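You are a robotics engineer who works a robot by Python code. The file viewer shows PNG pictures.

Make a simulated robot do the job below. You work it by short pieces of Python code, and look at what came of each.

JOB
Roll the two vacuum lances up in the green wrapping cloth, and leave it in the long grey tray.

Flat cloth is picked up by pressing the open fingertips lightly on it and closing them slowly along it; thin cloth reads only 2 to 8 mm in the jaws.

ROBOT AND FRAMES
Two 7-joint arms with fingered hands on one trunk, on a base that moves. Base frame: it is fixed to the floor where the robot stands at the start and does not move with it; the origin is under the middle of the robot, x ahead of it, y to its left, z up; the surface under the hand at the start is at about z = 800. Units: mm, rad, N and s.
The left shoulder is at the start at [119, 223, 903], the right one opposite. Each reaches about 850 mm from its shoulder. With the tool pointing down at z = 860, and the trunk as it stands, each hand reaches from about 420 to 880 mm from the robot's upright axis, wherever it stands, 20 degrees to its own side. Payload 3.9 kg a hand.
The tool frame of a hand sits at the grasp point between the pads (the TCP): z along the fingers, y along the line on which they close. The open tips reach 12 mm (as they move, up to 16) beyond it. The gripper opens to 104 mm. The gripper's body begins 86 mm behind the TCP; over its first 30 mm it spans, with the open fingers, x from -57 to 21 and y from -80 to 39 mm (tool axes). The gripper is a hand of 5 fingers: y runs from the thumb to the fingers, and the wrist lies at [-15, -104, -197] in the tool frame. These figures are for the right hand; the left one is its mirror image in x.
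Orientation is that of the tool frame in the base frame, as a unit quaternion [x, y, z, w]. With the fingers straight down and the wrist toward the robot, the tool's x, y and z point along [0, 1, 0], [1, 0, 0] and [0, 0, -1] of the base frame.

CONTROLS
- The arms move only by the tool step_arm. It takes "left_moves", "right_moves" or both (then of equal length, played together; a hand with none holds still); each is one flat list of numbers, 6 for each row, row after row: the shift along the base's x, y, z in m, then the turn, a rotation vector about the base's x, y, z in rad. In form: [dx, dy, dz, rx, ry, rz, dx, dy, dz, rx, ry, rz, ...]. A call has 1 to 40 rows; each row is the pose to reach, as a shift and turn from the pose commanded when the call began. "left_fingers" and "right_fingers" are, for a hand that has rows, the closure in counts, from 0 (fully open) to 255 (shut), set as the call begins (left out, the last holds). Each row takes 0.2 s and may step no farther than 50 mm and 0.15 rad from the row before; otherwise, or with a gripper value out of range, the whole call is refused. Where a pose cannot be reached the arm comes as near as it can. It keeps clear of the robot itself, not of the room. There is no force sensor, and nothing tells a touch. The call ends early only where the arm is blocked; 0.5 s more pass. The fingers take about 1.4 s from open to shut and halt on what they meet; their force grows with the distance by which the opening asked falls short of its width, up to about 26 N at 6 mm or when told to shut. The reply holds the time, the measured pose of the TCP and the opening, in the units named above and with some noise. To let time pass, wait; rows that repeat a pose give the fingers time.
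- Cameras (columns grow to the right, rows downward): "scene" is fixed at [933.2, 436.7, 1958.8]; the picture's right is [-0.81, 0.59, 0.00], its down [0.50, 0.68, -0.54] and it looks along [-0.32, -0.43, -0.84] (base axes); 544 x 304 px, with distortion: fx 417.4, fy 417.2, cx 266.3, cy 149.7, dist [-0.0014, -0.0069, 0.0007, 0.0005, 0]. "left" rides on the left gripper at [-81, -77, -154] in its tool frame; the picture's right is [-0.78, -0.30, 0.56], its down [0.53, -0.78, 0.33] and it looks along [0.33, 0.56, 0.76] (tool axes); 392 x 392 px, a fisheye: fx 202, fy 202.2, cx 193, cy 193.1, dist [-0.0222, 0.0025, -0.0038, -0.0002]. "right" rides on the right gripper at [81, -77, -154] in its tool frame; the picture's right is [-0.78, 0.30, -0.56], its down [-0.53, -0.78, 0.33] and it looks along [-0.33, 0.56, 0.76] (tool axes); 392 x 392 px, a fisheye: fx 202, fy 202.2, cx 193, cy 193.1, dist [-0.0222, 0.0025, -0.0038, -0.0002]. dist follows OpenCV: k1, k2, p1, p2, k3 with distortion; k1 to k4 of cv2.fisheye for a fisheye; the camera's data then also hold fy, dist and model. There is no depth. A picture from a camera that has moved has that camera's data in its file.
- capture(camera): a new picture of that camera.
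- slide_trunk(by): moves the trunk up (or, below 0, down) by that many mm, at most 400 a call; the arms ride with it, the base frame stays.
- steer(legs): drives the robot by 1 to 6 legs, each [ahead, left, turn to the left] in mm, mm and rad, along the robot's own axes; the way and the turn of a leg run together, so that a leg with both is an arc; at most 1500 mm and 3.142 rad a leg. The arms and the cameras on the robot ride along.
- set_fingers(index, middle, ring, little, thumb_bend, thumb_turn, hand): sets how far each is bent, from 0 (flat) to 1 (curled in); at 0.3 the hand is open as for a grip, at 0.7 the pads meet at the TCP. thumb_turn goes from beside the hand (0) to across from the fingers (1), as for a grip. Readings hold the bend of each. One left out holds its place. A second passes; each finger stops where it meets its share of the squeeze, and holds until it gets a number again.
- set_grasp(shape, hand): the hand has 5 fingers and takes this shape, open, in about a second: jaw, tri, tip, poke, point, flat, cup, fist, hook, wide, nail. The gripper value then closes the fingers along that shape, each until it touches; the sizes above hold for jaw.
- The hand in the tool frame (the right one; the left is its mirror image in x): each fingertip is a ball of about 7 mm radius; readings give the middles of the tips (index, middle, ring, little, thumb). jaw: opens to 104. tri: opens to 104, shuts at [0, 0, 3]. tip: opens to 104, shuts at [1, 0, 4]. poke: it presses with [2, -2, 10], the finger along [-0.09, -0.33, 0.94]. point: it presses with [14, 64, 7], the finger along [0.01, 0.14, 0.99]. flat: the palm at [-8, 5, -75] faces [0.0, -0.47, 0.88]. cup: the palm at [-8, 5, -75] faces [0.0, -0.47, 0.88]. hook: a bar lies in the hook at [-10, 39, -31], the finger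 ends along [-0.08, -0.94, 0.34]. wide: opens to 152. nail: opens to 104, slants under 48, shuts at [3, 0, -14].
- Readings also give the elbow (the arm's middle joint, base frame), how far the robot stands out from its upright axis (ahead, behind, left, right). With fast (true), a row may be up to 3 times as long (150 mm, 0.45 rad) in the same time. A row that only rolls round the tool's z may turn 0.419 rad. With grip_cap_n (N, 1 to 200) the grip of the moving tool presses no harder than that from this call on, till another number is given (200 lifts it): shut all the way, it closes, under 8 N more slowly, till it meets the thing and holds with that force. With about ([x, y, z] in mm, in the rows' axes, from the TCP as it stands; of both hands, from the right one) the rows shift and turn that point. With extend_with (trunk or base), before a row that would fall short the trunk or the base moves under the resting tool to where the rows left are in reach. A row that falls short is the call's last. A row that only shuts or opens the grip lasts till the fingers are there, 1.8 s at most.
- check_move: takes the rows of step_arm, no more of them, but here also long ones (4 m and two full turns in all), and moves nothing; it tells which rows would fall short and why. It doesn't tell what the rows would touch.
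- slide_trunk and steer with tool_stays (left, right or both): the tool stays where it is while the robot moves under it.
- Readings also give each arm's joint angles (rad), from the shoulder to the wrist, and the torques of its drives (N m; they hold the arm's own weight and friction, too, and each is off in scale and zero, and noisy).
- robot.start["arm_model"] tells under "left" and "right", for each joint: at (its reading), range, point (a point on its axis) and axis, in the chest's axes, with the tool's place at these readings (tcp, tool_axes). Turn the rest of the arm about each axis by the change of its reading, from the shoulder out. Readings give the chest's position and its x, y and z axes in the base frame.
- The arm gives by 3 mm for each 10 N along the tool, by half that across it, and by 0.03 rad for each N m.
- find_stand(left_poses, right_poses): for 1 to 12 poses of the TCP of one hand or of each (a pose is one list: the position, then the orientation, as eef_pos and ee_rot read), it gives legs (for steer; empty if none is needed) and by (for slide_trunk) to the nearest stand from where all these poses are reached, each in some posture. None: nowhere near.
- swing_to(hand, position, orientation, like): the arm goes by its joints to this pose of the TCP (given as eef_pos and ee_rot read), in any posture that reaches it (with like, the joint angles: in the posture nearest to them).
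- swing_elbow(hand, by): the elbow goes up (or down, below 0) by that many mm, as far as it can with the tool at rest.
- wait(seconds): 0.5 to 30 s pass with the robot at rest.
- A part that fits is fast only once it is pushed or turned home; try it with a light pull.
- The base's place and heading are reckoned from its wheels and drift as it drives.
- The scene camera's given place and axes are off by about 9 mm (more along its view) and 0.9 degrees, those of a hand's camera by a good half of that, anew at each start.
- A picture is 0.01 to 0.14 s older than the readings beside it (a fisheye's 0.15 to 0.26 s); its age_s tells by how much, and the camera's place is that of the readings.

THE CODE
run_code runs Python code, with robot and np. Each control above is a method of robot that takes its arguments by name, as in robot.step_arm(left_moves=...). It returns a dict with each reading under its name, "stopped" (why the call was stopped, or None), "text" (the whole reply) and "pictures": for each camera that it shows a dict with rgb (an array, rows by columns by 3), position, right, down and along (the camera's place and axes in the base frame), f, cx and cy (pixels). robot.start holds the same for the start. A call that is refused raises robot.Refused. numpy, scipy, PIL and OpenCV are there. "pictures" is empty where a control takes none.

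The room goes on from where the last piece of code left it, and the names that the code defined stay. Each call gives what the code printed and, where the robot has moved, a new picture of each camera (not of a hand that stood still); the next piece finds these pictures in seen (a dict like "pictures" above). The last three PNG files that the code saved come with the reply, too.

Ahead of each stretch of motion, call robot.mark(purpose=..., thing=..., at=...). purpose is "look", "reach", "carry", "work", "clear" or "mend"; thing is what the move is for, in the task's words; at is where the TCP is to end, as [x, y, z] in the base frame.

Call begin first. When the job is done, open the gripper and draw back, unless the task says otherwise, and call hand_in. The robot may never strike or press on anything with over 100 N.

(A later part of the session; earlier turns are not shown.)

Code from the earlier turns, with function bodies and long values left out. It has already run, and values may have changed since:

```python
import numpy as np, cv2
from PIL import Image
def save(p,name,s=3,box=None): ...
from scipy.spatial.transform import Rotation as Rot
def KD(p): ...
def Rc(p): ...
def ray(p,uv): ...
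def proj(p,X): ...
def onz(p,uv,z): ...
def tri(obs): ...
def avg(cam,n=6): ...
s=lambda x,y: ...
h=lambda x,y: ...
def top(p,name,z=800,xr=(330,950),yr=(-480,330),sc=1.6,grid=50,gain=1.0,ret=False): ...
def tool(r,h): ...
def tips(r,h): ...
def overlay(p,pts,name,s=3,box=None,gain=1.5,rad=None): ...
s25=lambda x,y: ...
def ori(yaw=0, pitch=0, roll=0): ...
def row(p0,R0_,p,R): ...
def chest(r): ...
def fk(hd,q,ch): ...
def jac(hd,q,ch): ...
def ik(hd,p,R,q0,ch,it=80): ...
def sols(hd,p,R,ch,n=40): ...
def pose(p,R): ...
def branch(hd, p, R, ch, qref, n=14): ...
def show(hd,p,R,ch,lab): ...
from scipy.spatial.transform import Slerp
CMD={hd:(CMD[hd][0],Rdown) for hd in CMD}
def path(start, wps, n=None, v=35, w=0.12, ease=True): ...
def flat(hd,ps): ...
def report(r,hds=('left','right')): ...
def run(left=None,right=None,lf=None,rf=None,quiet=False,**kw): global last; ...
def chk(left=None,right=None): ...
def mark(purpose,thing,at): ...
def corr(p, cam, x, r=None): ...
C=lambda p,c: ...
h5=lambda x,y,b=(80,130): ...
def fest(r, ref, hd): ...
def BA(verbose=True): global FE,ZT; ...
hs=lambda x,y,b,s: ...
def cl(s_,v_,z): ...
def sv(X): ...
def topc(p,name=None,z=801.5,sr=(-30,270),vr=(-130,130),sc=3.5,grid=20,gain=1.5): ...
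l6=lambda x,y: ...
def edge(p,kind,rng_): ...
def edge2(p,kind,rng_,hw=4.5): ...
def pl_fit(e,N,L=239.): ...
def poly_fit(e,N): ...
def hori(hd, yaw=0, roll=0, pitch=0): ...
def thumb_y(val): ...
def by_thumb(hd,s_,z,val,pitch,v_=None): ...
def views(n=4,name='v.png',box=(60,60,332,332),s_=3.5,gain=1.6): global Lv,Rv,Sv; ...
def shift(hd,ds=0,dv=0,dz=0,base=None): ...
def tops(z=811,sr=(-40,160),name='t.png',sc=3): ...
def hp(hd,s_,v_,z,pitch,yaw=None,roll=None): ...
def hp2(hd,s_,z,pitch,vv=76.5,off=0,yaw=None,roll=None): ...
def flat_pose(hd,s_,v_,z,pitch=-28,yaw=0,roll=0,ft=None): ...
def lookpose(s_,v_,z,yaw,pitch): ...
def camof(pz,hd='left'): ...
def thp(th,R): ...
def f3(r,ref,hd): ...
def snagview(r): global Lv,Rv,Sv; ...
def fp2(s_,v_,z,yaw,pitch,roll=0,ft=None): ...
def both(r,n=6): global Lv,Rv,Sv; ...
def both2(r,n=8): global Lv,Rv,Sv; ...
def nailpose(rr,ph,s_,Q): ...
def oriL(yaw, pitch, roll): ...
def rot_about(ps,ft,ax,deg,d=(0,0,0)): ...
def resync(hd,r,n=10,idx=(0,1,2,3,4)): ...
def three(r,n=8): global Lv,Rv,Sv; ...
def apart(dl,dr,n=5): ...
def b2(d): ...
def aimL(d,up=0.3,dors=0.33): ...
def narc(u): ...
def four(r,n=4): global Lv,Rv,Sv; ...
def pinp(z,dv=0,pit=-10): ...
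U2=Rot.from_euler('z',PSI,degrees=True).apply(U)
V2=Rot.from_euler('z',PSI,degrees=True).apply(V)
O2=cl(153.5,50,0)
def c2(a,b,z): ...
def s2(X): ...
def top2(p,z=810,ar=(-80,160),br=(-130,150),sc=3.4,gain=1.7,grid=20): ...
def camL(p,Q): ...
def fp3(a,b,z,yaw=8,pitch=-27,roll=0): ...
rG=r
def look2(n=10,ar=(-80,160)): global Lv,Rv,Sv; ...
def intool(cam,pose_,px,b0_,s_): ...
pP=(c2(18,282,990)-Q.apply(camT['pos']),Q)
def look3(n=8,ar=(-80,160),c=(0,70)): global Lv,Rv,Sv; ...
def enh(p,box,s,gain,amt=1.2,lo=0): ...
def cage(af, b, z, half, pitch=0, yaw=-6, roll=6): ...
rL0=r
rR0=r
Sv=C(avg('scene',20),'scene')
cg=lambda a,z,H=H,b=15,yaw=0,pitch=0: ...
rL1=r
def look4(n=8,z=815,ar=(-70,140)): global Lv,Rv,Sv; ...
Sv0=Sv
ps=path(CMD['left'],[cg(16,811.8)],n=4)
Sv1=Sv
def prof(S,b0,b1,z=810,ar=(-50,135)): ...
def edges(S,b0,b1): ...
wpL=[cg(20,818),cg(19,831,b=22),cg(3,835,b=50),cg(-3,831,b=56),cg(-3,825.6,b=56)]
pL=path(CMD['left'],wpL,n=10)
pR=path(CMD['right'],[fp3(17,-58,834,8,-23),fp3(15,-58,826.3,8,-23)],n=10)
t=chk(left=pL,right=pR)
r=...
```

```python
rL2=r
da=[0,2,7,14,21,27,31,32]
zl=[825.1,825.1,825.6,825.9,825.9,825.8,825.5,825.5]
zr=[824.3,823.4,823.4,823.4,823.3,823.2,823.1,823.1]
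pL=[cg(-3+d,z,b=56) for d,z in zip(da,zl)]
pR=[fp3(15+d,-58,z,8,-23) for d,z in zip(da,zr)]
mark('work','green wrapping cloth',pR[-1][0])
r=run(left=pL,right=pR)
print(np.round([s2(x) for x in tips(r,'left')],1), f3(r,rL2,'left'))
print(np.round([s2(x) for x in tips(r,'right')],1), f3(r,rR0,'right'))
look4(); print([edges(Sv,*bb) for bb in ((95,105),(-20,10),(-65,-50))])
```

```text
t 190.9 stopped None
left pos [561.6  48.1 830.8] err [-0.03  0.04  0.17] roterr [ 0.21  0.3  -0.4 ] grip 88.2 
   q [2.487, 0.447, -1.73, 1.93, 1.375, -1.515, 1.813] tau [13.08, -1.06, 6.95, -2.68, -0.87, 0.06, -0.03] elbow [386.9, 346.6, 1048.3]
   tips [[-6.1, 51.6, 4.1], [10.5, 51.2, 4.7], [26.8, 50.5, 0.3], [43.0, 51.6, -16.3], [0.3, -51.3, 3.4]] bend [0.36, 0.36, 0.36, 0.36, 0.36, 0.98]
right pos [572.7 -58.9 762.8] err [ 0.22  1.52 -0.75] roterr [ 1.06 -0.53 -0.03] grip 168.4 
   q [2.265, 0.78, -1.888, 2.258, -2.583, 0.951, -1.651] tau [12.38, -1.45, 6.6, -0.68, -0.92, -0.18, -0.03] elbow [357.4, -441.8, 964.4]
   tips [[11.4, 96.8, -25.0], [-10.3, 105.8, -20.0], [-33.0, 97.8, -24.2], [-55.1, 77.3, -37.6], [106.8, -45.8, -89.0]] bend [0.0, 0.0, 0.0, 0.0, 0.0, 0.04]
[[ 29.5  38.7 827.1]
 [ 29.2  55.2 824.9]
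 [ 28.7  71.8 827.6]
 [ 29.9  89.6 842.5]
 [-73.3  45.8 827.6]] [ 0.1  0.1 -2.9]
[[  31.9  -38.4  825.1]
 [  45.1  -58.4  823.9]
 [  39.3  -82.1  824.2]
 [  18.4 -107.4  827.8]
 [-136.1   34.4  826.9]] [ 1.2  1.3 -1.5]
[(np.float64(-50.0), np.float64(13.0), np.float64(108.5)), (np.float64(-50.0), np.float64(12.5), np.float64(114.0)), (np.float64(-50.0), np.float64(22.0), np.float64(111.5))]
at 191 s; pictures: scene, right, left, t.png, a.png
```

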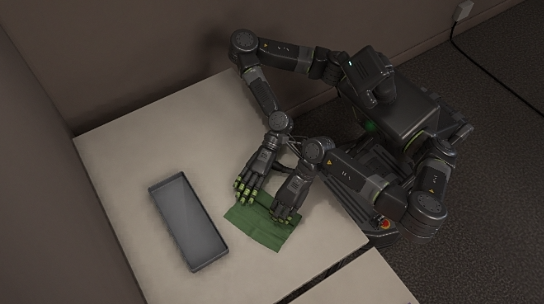

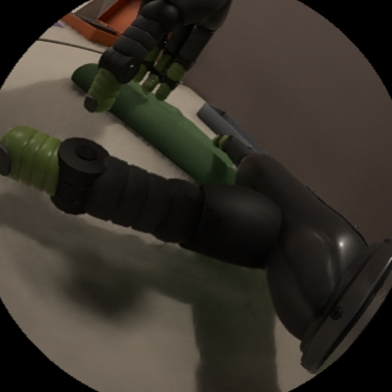

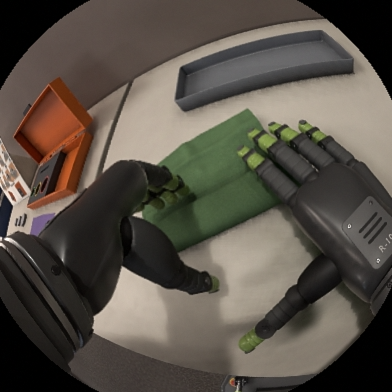

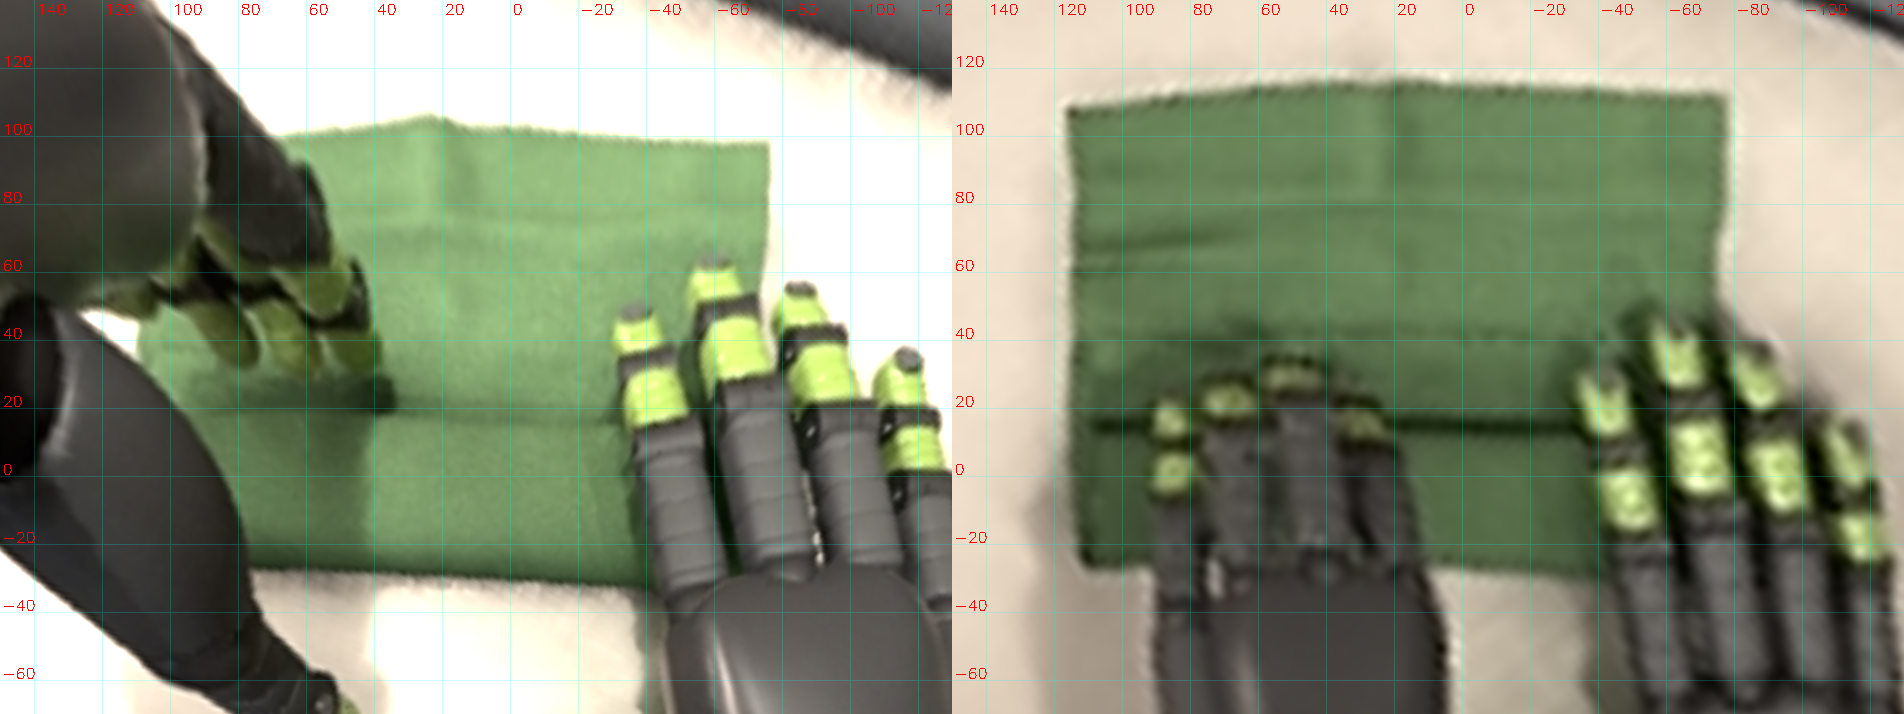

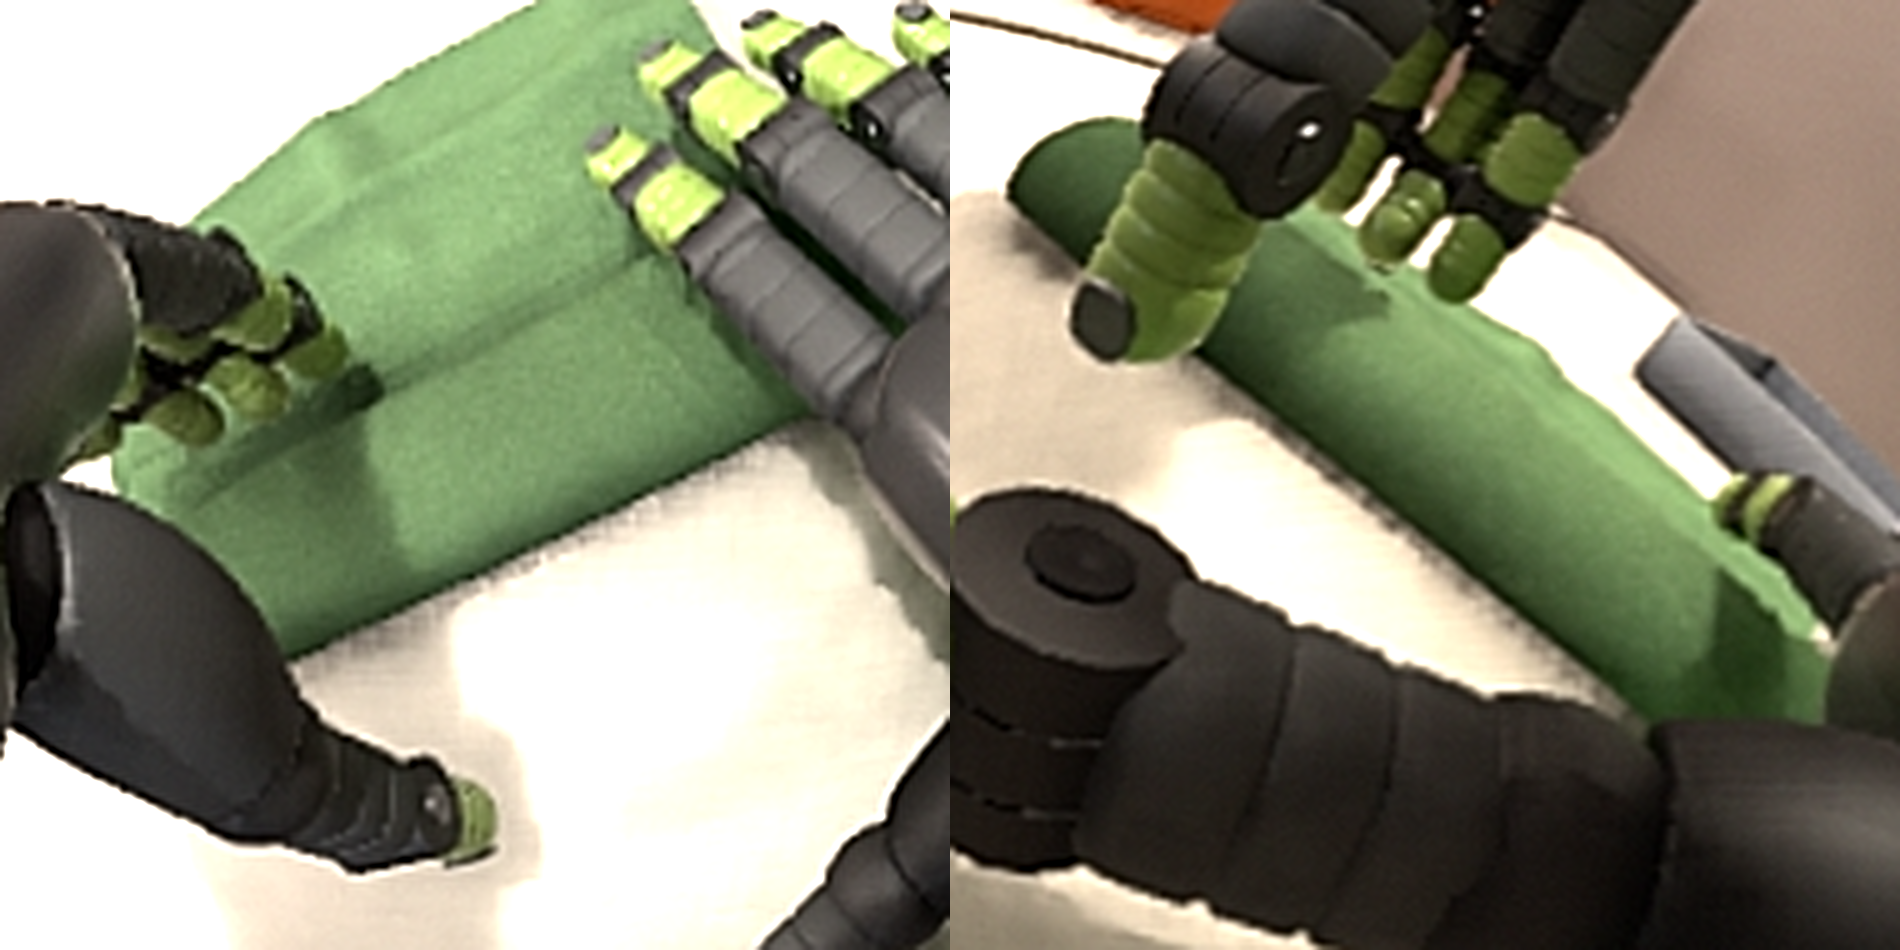

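```python
def side(p,a,zr=(792,850),br=(-90,130),sc=8,gain=2.4):
    W=int((br[1]-br[0])*sc);H_=int((zr[1]-zr[0])*sc)
    bb,zz=np.meshgrid(br[1]-np.arange(W)/sc,zr[1]-np.arange(H_)/sc)
    X=O2*[1,1,0]+a*U2+bb.reshape(-1,1)*V2+zz.reshape(-1,1)*np.array([0,0,1.])
    uv=proj(p,X).astype(np.float32).reshape(H_,W,2)
    im=np.clip(cv2.remap(p['rgb'].astype(np.float32),uv[...,0],uv[...,1],cv2.INTER_CUBIC)*gain,0,255).astype(np.uint8)
    ov=im.copy()
    for z in range(int(np.ceil(zr[0]/5))*5,zr[1],5):
        r_=int((zr[1]-z)*sc); cv2.line(ov,(0,r_),(W,r_),(0,255,255),1)
        for q in(im,ov): cv2.putText(q,str(z),(2,r_-2),0,0.5,(255,0,0),1)
    for b in range(int(np.ceil(br[0]/20))*20,br[1],20):
        c_=int((br[1]-b)*sc); cv2.line(ov,(c_,0),(c_,H_),(0,255,255),1)
        for q in(im,ov): cv2.putText(q,str(b),(c_+2,14),0,0.5,(255,0,0),1)
    return cv2.addWeighted(im,0.75,ov,0.25,0)
Rv=C(avg('right',16),'right')
Image.fromarray(np.vstack([side(Rv,-15),side(Rv,29)])).save('a.png')
print(s2(Rv['position']))
```

```text
[-174.54   -1.77  873.  ]
at 191 s; pictures: a.png
```

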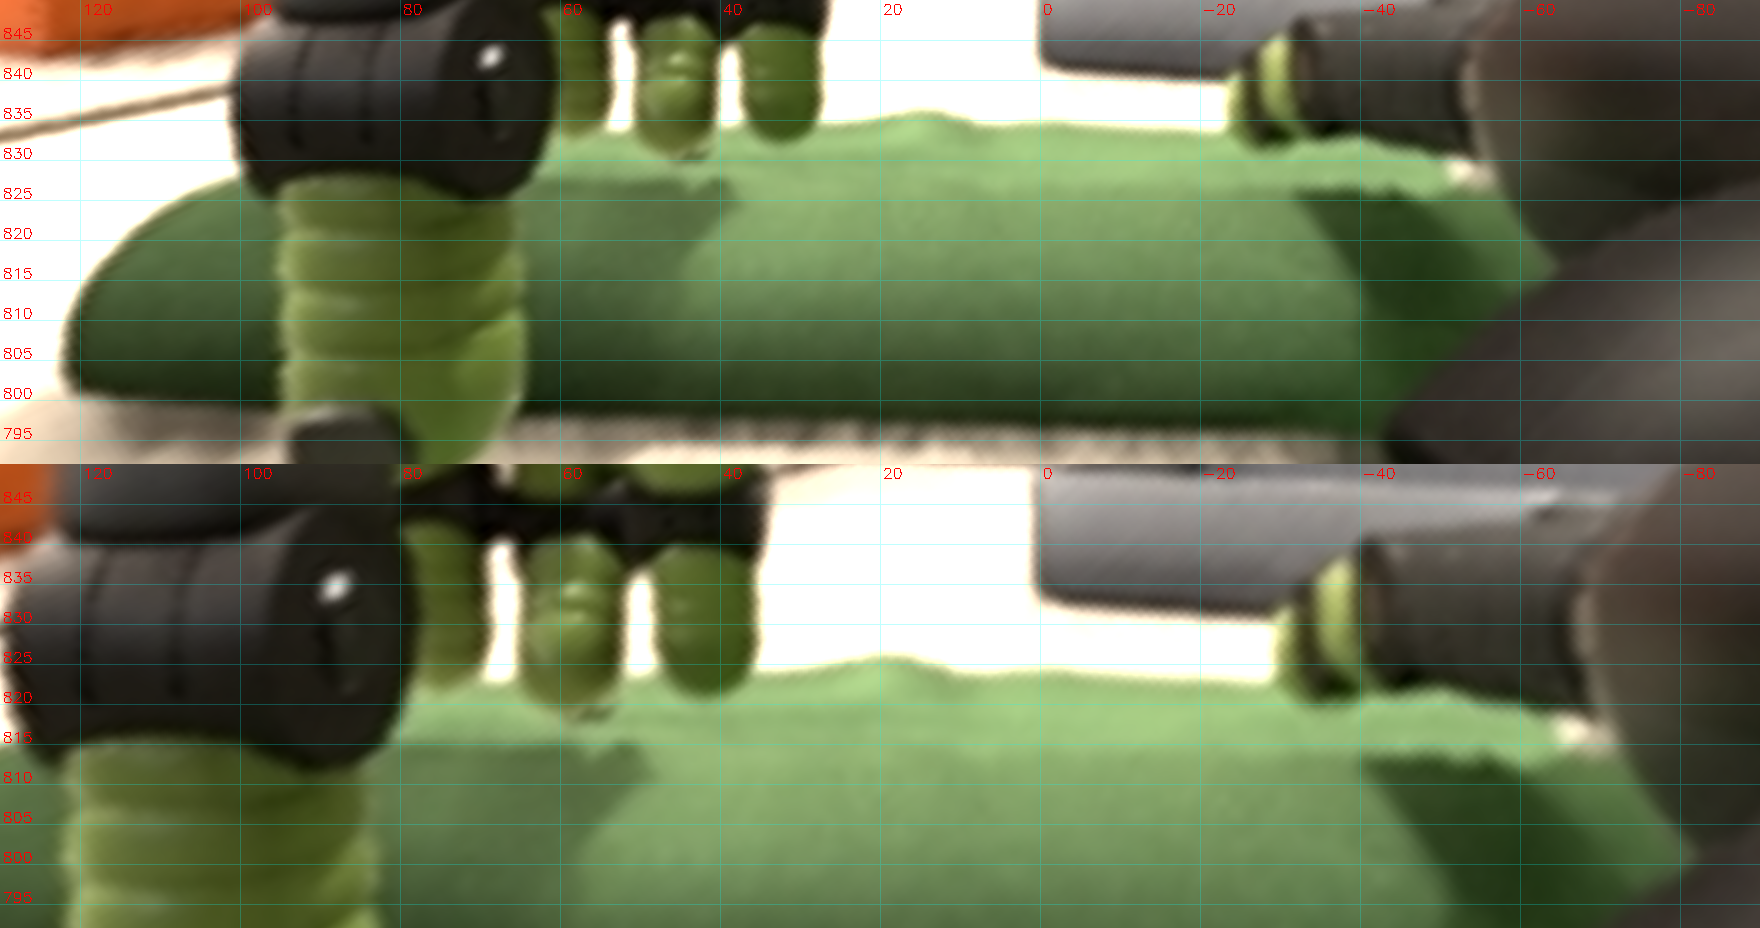

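```python
print(type(pP), np.round(s2(pP[0]),1) if isinstance(pP,tuple) else pP)
p0,R0=CMD['left']; pE,RE=pP
sl=Slerp([0,1],Rot.concatenate([R0,RE]))
wpL=[(c2(-16,56,852),sl(0.03)),(c2(25,108,868),sl(0.4)),(c2(85,158,866),sl(0.8)),(pE,RE)]
pL=path(CMD['left'],wpL,n=13)
pR=path(CMD['right'],[fp3(43,-55,836,8,-23),fp3(28,-20,839,8,-23.5,0.5),fp3(17,14,833,8,-24,1),fp3(16,17,821.8,8,-24,1)],n=12)
pR=[CMD['right']]+pR
for l,r_ in zip(pL,pR):
    print(np.round(s2(l[0]+l[1].apply([0,-58,2])),0),np.round(s2(l[0]+l[1].apply([-6,55,4])),0),'| R index',np.round(s2(r_[0]+r_[1].apply([11.4,96.8,-25])),0),'thumb',np.round(s2(r_[0]+r_[1].apply([106.8,-45.8,-89])),0))
t=chk(left=pL,right=pR)
```

```text
<class 'tuple'> [131.4 183.1 862.6]
[-79.  48. 834.] [ 34.  41. 833.] | R index [ 32. -39. 824.] thumb [-136.   34.  828.]
[-75.  55. 848.] [ 38.  48. 848.] | R index [ 32. -39. 827.] thumb [-136.   34.  830.]
[-67.  68. 855.] [ 46.  59. 857.] | R index [ 30. -37. 834.] thumb [-138.   35.  838.]
[-55.  84. 858.] [ 57.  72. 865.] | R index [ 26. -34. 838.] thumb [-142.   39.  841.]
[-43. 100. 860.] [ 69.  85. 871.] | R index [ 22. -25. 839.] thumb [-146.   47.  842.]
[-30. 115. 859.] [ 81.  98. 874.] | R index [ 18. -14. 840.] thumb [-150.   58.  843.]
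[-16. 129. 856.] [ 94. 111. 877.] | R index [ 14.  -3. 840.] thumb [-155.   69.  843.]
[ -1. 142. 854.] [108. 122. 879.] | R index [ 10.   8. 840.] thumb [-158.   80.  843.]
[ 16. 155. 851.] [123. 135. 881.] | R index [  6.  19. 839.] thumb [-162.   91.  841.]
[ 35. 168. 848.] [141. 147. 882.] | R index [  3.  29. 837.] thumb [-165.  101.  839.]
[ 57. 179. 845.] [162. 159. 883.] | R index [  2.  34. 833.] thumb [-167.  106.  835.]
[ 72. 187. 842.] [176. 167. 884.] | R index [  1.  36. 826.] thumb [-167.  107.  828.]
[ 78. 189. 842.] [181. 169. 884.] | R index [  1.  36. 823.] thumb [-168.  108.  825.]
every row is in reach
left fingertips at the last pose, as now bent (base frame): [[713.0, 227.0, 882.0], [716.0, 237.0, 869.0], [717.0, 251.0, 859.0], [716.0, 273.0, 857.0], [618.0, 215.0, 843.0]]
right fingertips at the last pose, as now bent (base frame): [[586.0, 47.0, 823.0], [605.0, 31.0, 822.0], [607.0, 7.0, 822.0], [594.0, -24.0, 825.0], [403.0, 63.0, 825.0]]
at 191 s; pictures: scene
```

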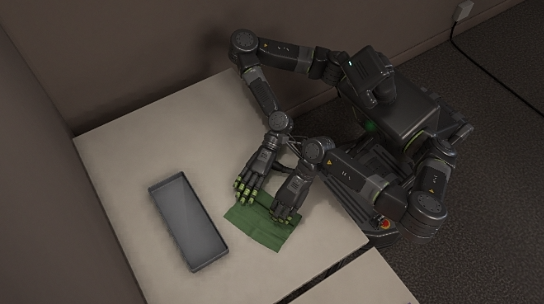

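```python
mark('reach','green wrapping cloth',pR[-1][0])
r=run(left=pL,right=pR,lf=0)
print(np.round([s2(x) for x in tips(r,'right')],1), f3(r,rG,'right'))
rR1=r
look3(10,ar=(-60,160),c=(5,70)); print([edges(Sv,*bb) for bb in ((95,105),(55,75),(-75,-60))])
```

```text
t 194.8 stopped None
left pos [664.6 225.3 862.5] err [-0.96 -0.68 -0.11] roterr [0.13 0.02 0.01] grip 101.0 
   q [2.19, 1.239, -1.74, 1.869, 1.374, -0.26, 1.176] tau [11.15, -2.31, 9.06, -0.61, -0.25, 1.07, -0.08] elbow [243.6, 526.0, 922.5]
   tips [[-6.0, 58.7, 2.9], [11.4, 58.5, 4.4], [27.0, 58.9, 0.0], [42.7, 54.8, -17.5], [-0.1, -60.0, 1.6]] bend [0.31, 0.3, 0.3, 0.33, 0.29, 0.97]
right pos [521.7   6.2 760.1] err [ 0.94  3.97 -0.73] roterr [ 1.12 -0.77 -0.18] grip 168.6 
   q [2.215, 0.574, -1.824, 2.36, -2.649, 1.213, -1.464] tau [11.94, -0.46, 4.96, -0.29, -0.33, -0.11, -0.06] elbow [398.0, -383.7, 961.4]
   tips [[12.4, 97.2, -26.3], [-11.4, 106.6, -19.2], [-32.7, 99.8, -26.3], [-55.1, 77.3, -37.6], [106.8, -45.8, -89.0]] bend [0.0, 0.0, 0.0, 0.0, 0.0, 0.04]
[[   1.6   39.4  825.6]
 [  16.4   17.5  822.5]
 [  10.4   -5.   825.4]
 [ -11.3  -30.7  825.5]
 [-166.4  110.5  824.1]] [0.2 0.1 3.5]
[(np.float64(-29.5), np.float64(13.0), np.float64(108.5)), (np.float64(-28.0), np.float64(16.0), np.float64(113.0)), (np.float64(-35.0), np.float64(9.5), np.float64(111.0))]
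at 195 s; pictures: scene, right, left, t.png, v.png
```

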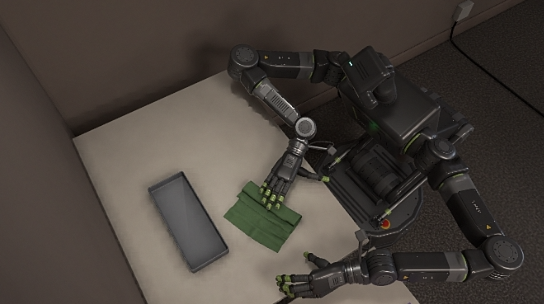

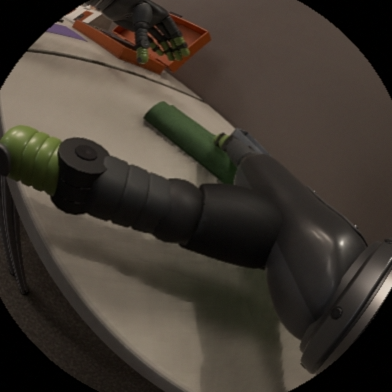

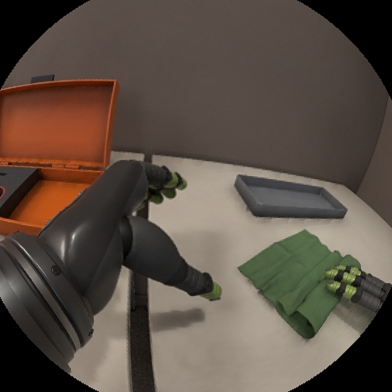

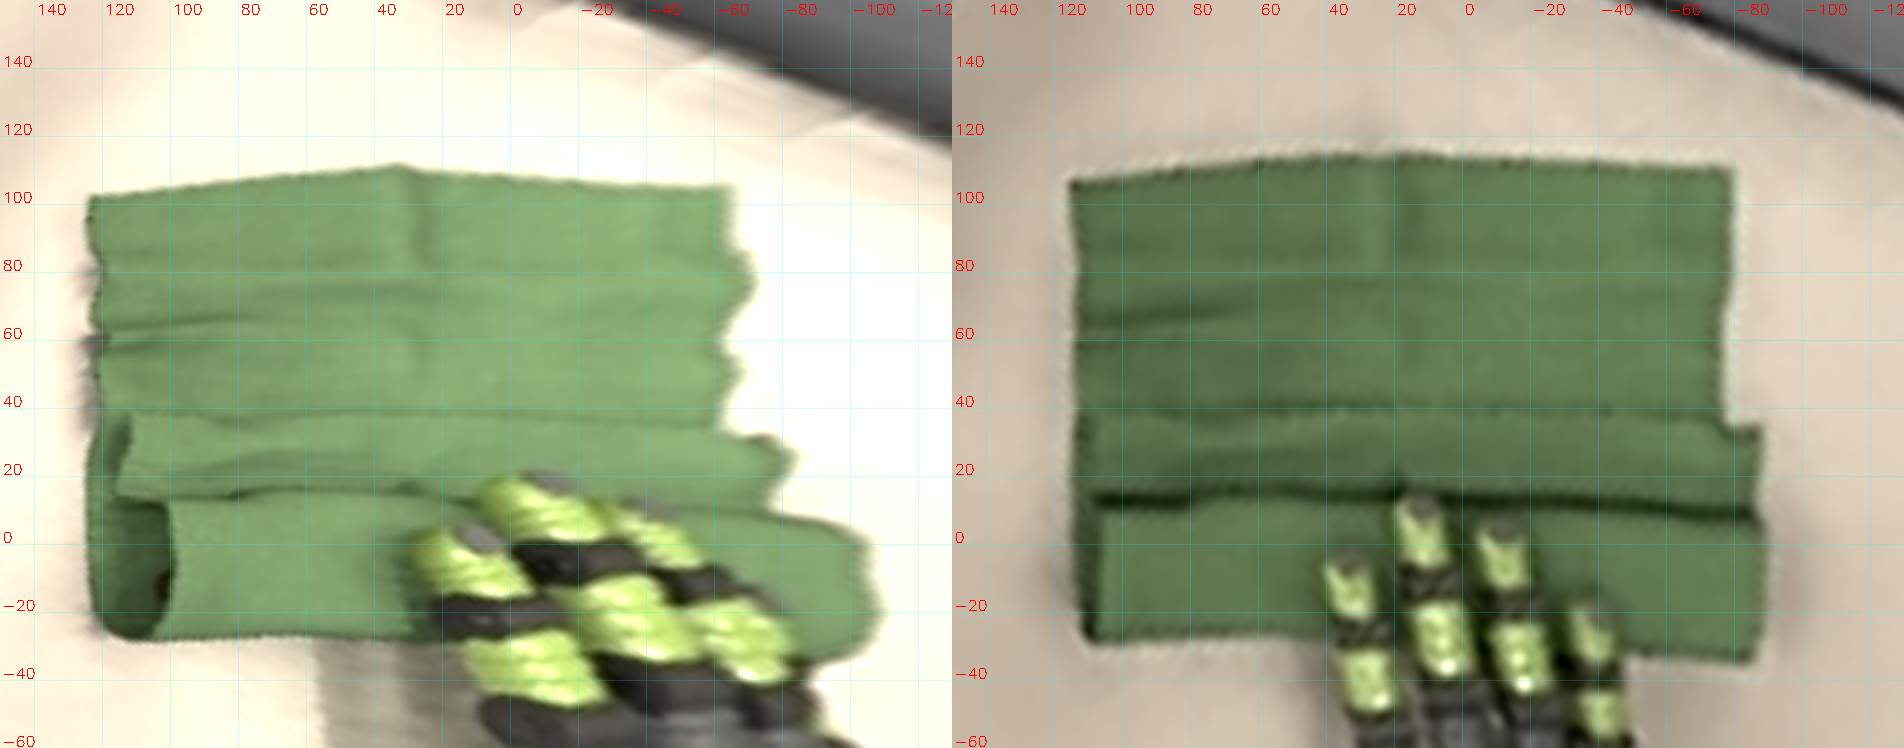

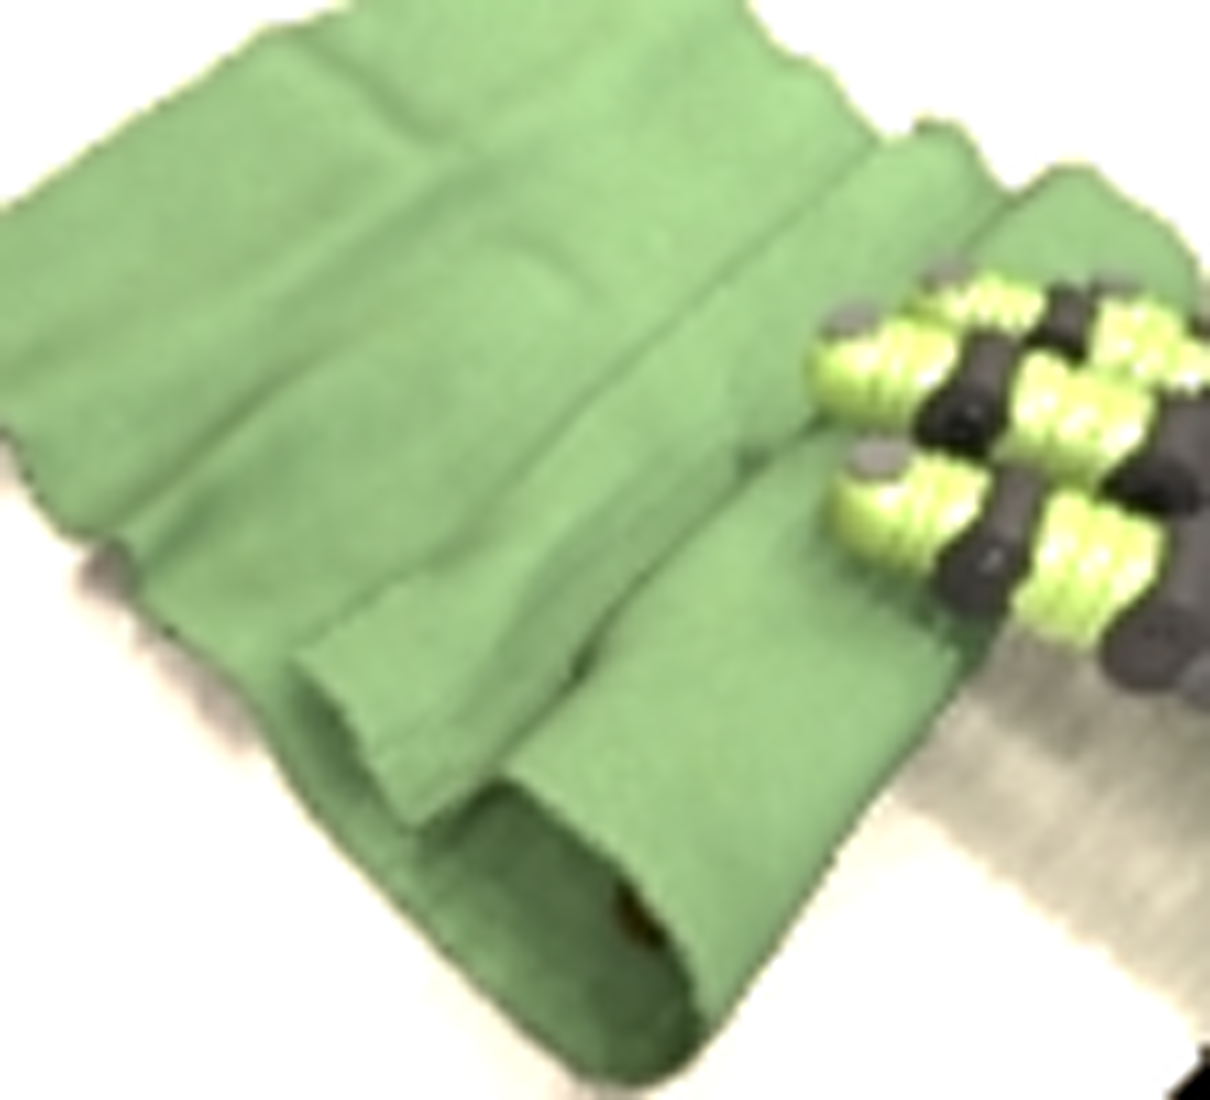

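```python
aa=[19,25,33,41,48,52]; zz=[821.6,821.4,821.3,821.2,821.0,820.8]
pR=[fp3(a,17,z,8,-24,1) for a,z in zip(aa,zz)]
mark('work','green wrapping cloth',fp3(96,17,816,8,-24,1)[0])
r=run(right=pR)
print(np.round([s2(x) for x in tips(r,'right')],1), f3(r,rG,'right'))
look3(10,ar=(-60,160),c=(15,70)); print([edges(Sv,*bb) for bb in ((95,105),(55,75),(-75,-60))])
```

```text
t 197.1 stopped None
right pos [555.4  14.1 758. ] err [ 0.37  0.86 -1.83] roterr [ 0.97 -0.28 -0.04] grip 168.5 
   q [2.199, 0.546, -1.836, 2.225, -2.637, 1.115, -1.508] tau [13.64, 0.05, 6.67, -0.18, -1.04, -0.12, -0.06] elbow [404.9, -375.6, 962.5]
   tips [[11.7, 97.1, -24.4], [-10.4, 105.8, -19.9], [-32.6, 97.9, -23.7], [-55.1, 77.3, -37.6], [106.8, -45.8, -89.0]] bend [0.0, 0.0, 0.0, 0.0, 0.0, 0.04]
[[  37.4   36.2  821. ]
 [  50.3   15.8  819.9]
 [  44.9   -7.4  819.5]
 [  23.9  -33.4  822.8]
 [-131.6  107.4  822.8]] [ 0.8  0.4 -1.2]
[(np.float64(-25.5), np.float64(18.5), np.float64(108.5)), (np.float64(-25.5), np.float64(21.0), np.float64(113.0)), (np.float64(-32.0), np.float64(15.5), np.float64(111.0))]
at 197 s; pictures: scene, right, t.png, v.png
```

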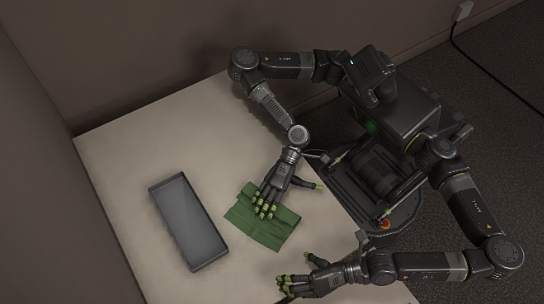

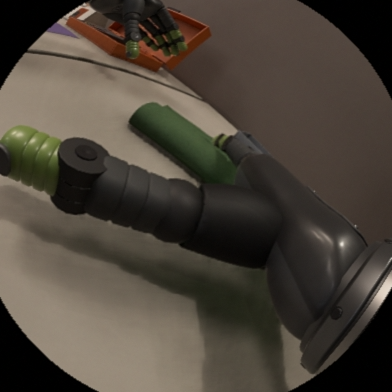

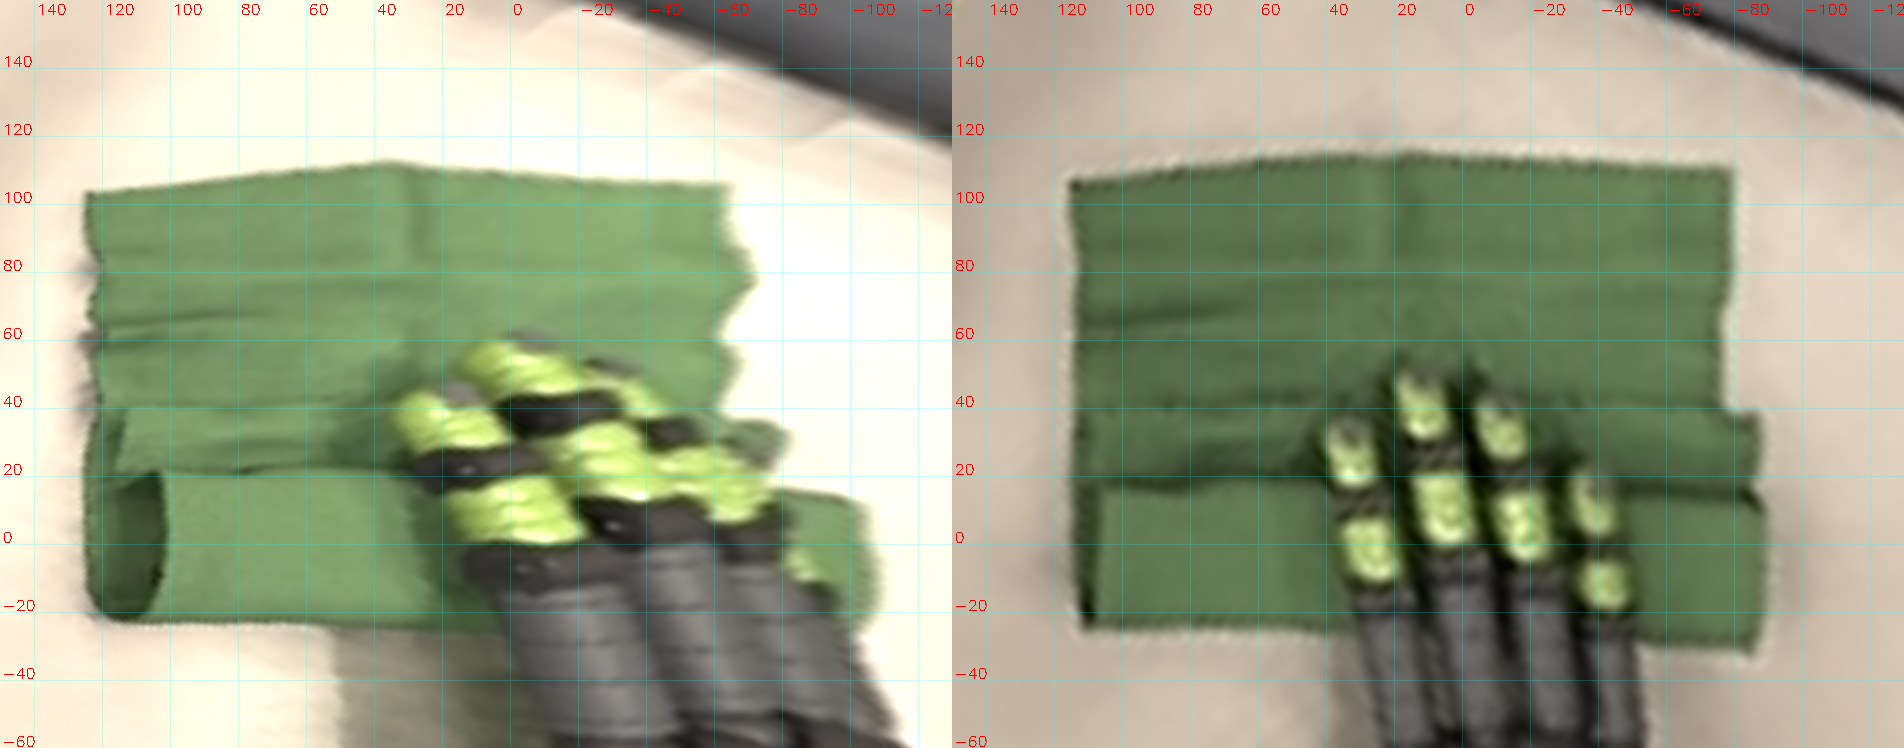

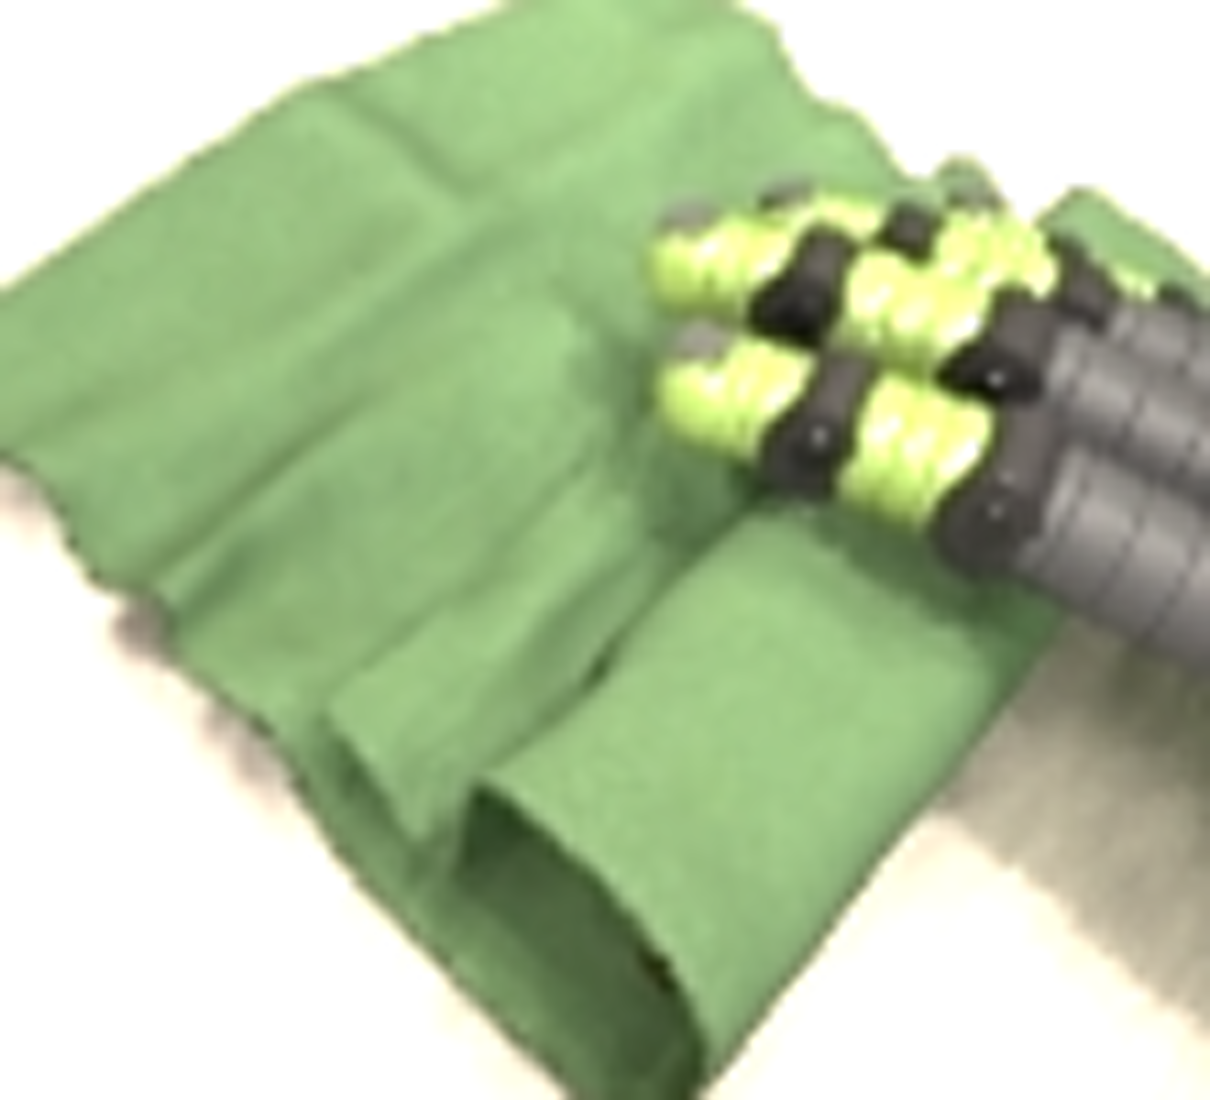

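```python
rFree=r
pR=[fp3(52,17,818,8,-24,1),fp3(52.5,17,816,8,-24,1),fp3(55,17,815.3,8,-24,1),fp3(60,17,814.6,8,-24,1),fp3(65,17,814,8,-24,1),fp3(68,17,813.7,8,-24,1)]
r=run(right=pR)
print(np.round([s2(x) for x in tips(r,'right')],1), f3(r,rFree,'right'))
look3(10,ar=(-60,160),c=(15,70)); print([edges(Sv,*bb) for bb in ((95,105),(55,75),(-75,-60))])
```

```text
t 199.0 stopped None
right pos [570.8  18.9 752.7] err [ 0.53  0.76 -0.03] roterr [ 0.91 -0.64 -0.15] grip 168.7 
   q [2.18, 0.531, -1.841, 2.169, -2.651, 1.082, -1.524] tau [13.06, 0.02, 6.29, 0.04, -0.57, -0.16, -0.05] elbow [406.4, -372.1, 959.2]
   tips [[11.8, 97.3, -26.1], [-10.4, 105.8, -19.9], [-32.6, 97.9, -23.7], [-55.6, 80.7, -43.3], [106.8, -45.8, -89.0]] bend [0.0, 0.0, 0.0, 0.0, 0.0, 0.04]
[[  52.7   36.1  817.7]
 [  66.1   15.7  815.1]
 [  60.6   -7.6  814.7]
 [  40.4  -34.   824.6]
 [-115.6  107.6  816.7]] [1.8 1.1 1.2]
[(np.float64(-19.0), np.float64(39.5), np.float64(108.5)), (np.float64(-21.0), np.float64(37.5), np.float64(111.0)), (np.float64(-29.0), np.float64(23.5), np.float64(107.0))]
at 200 s; pictures: scene, right, t.png, v.png
```

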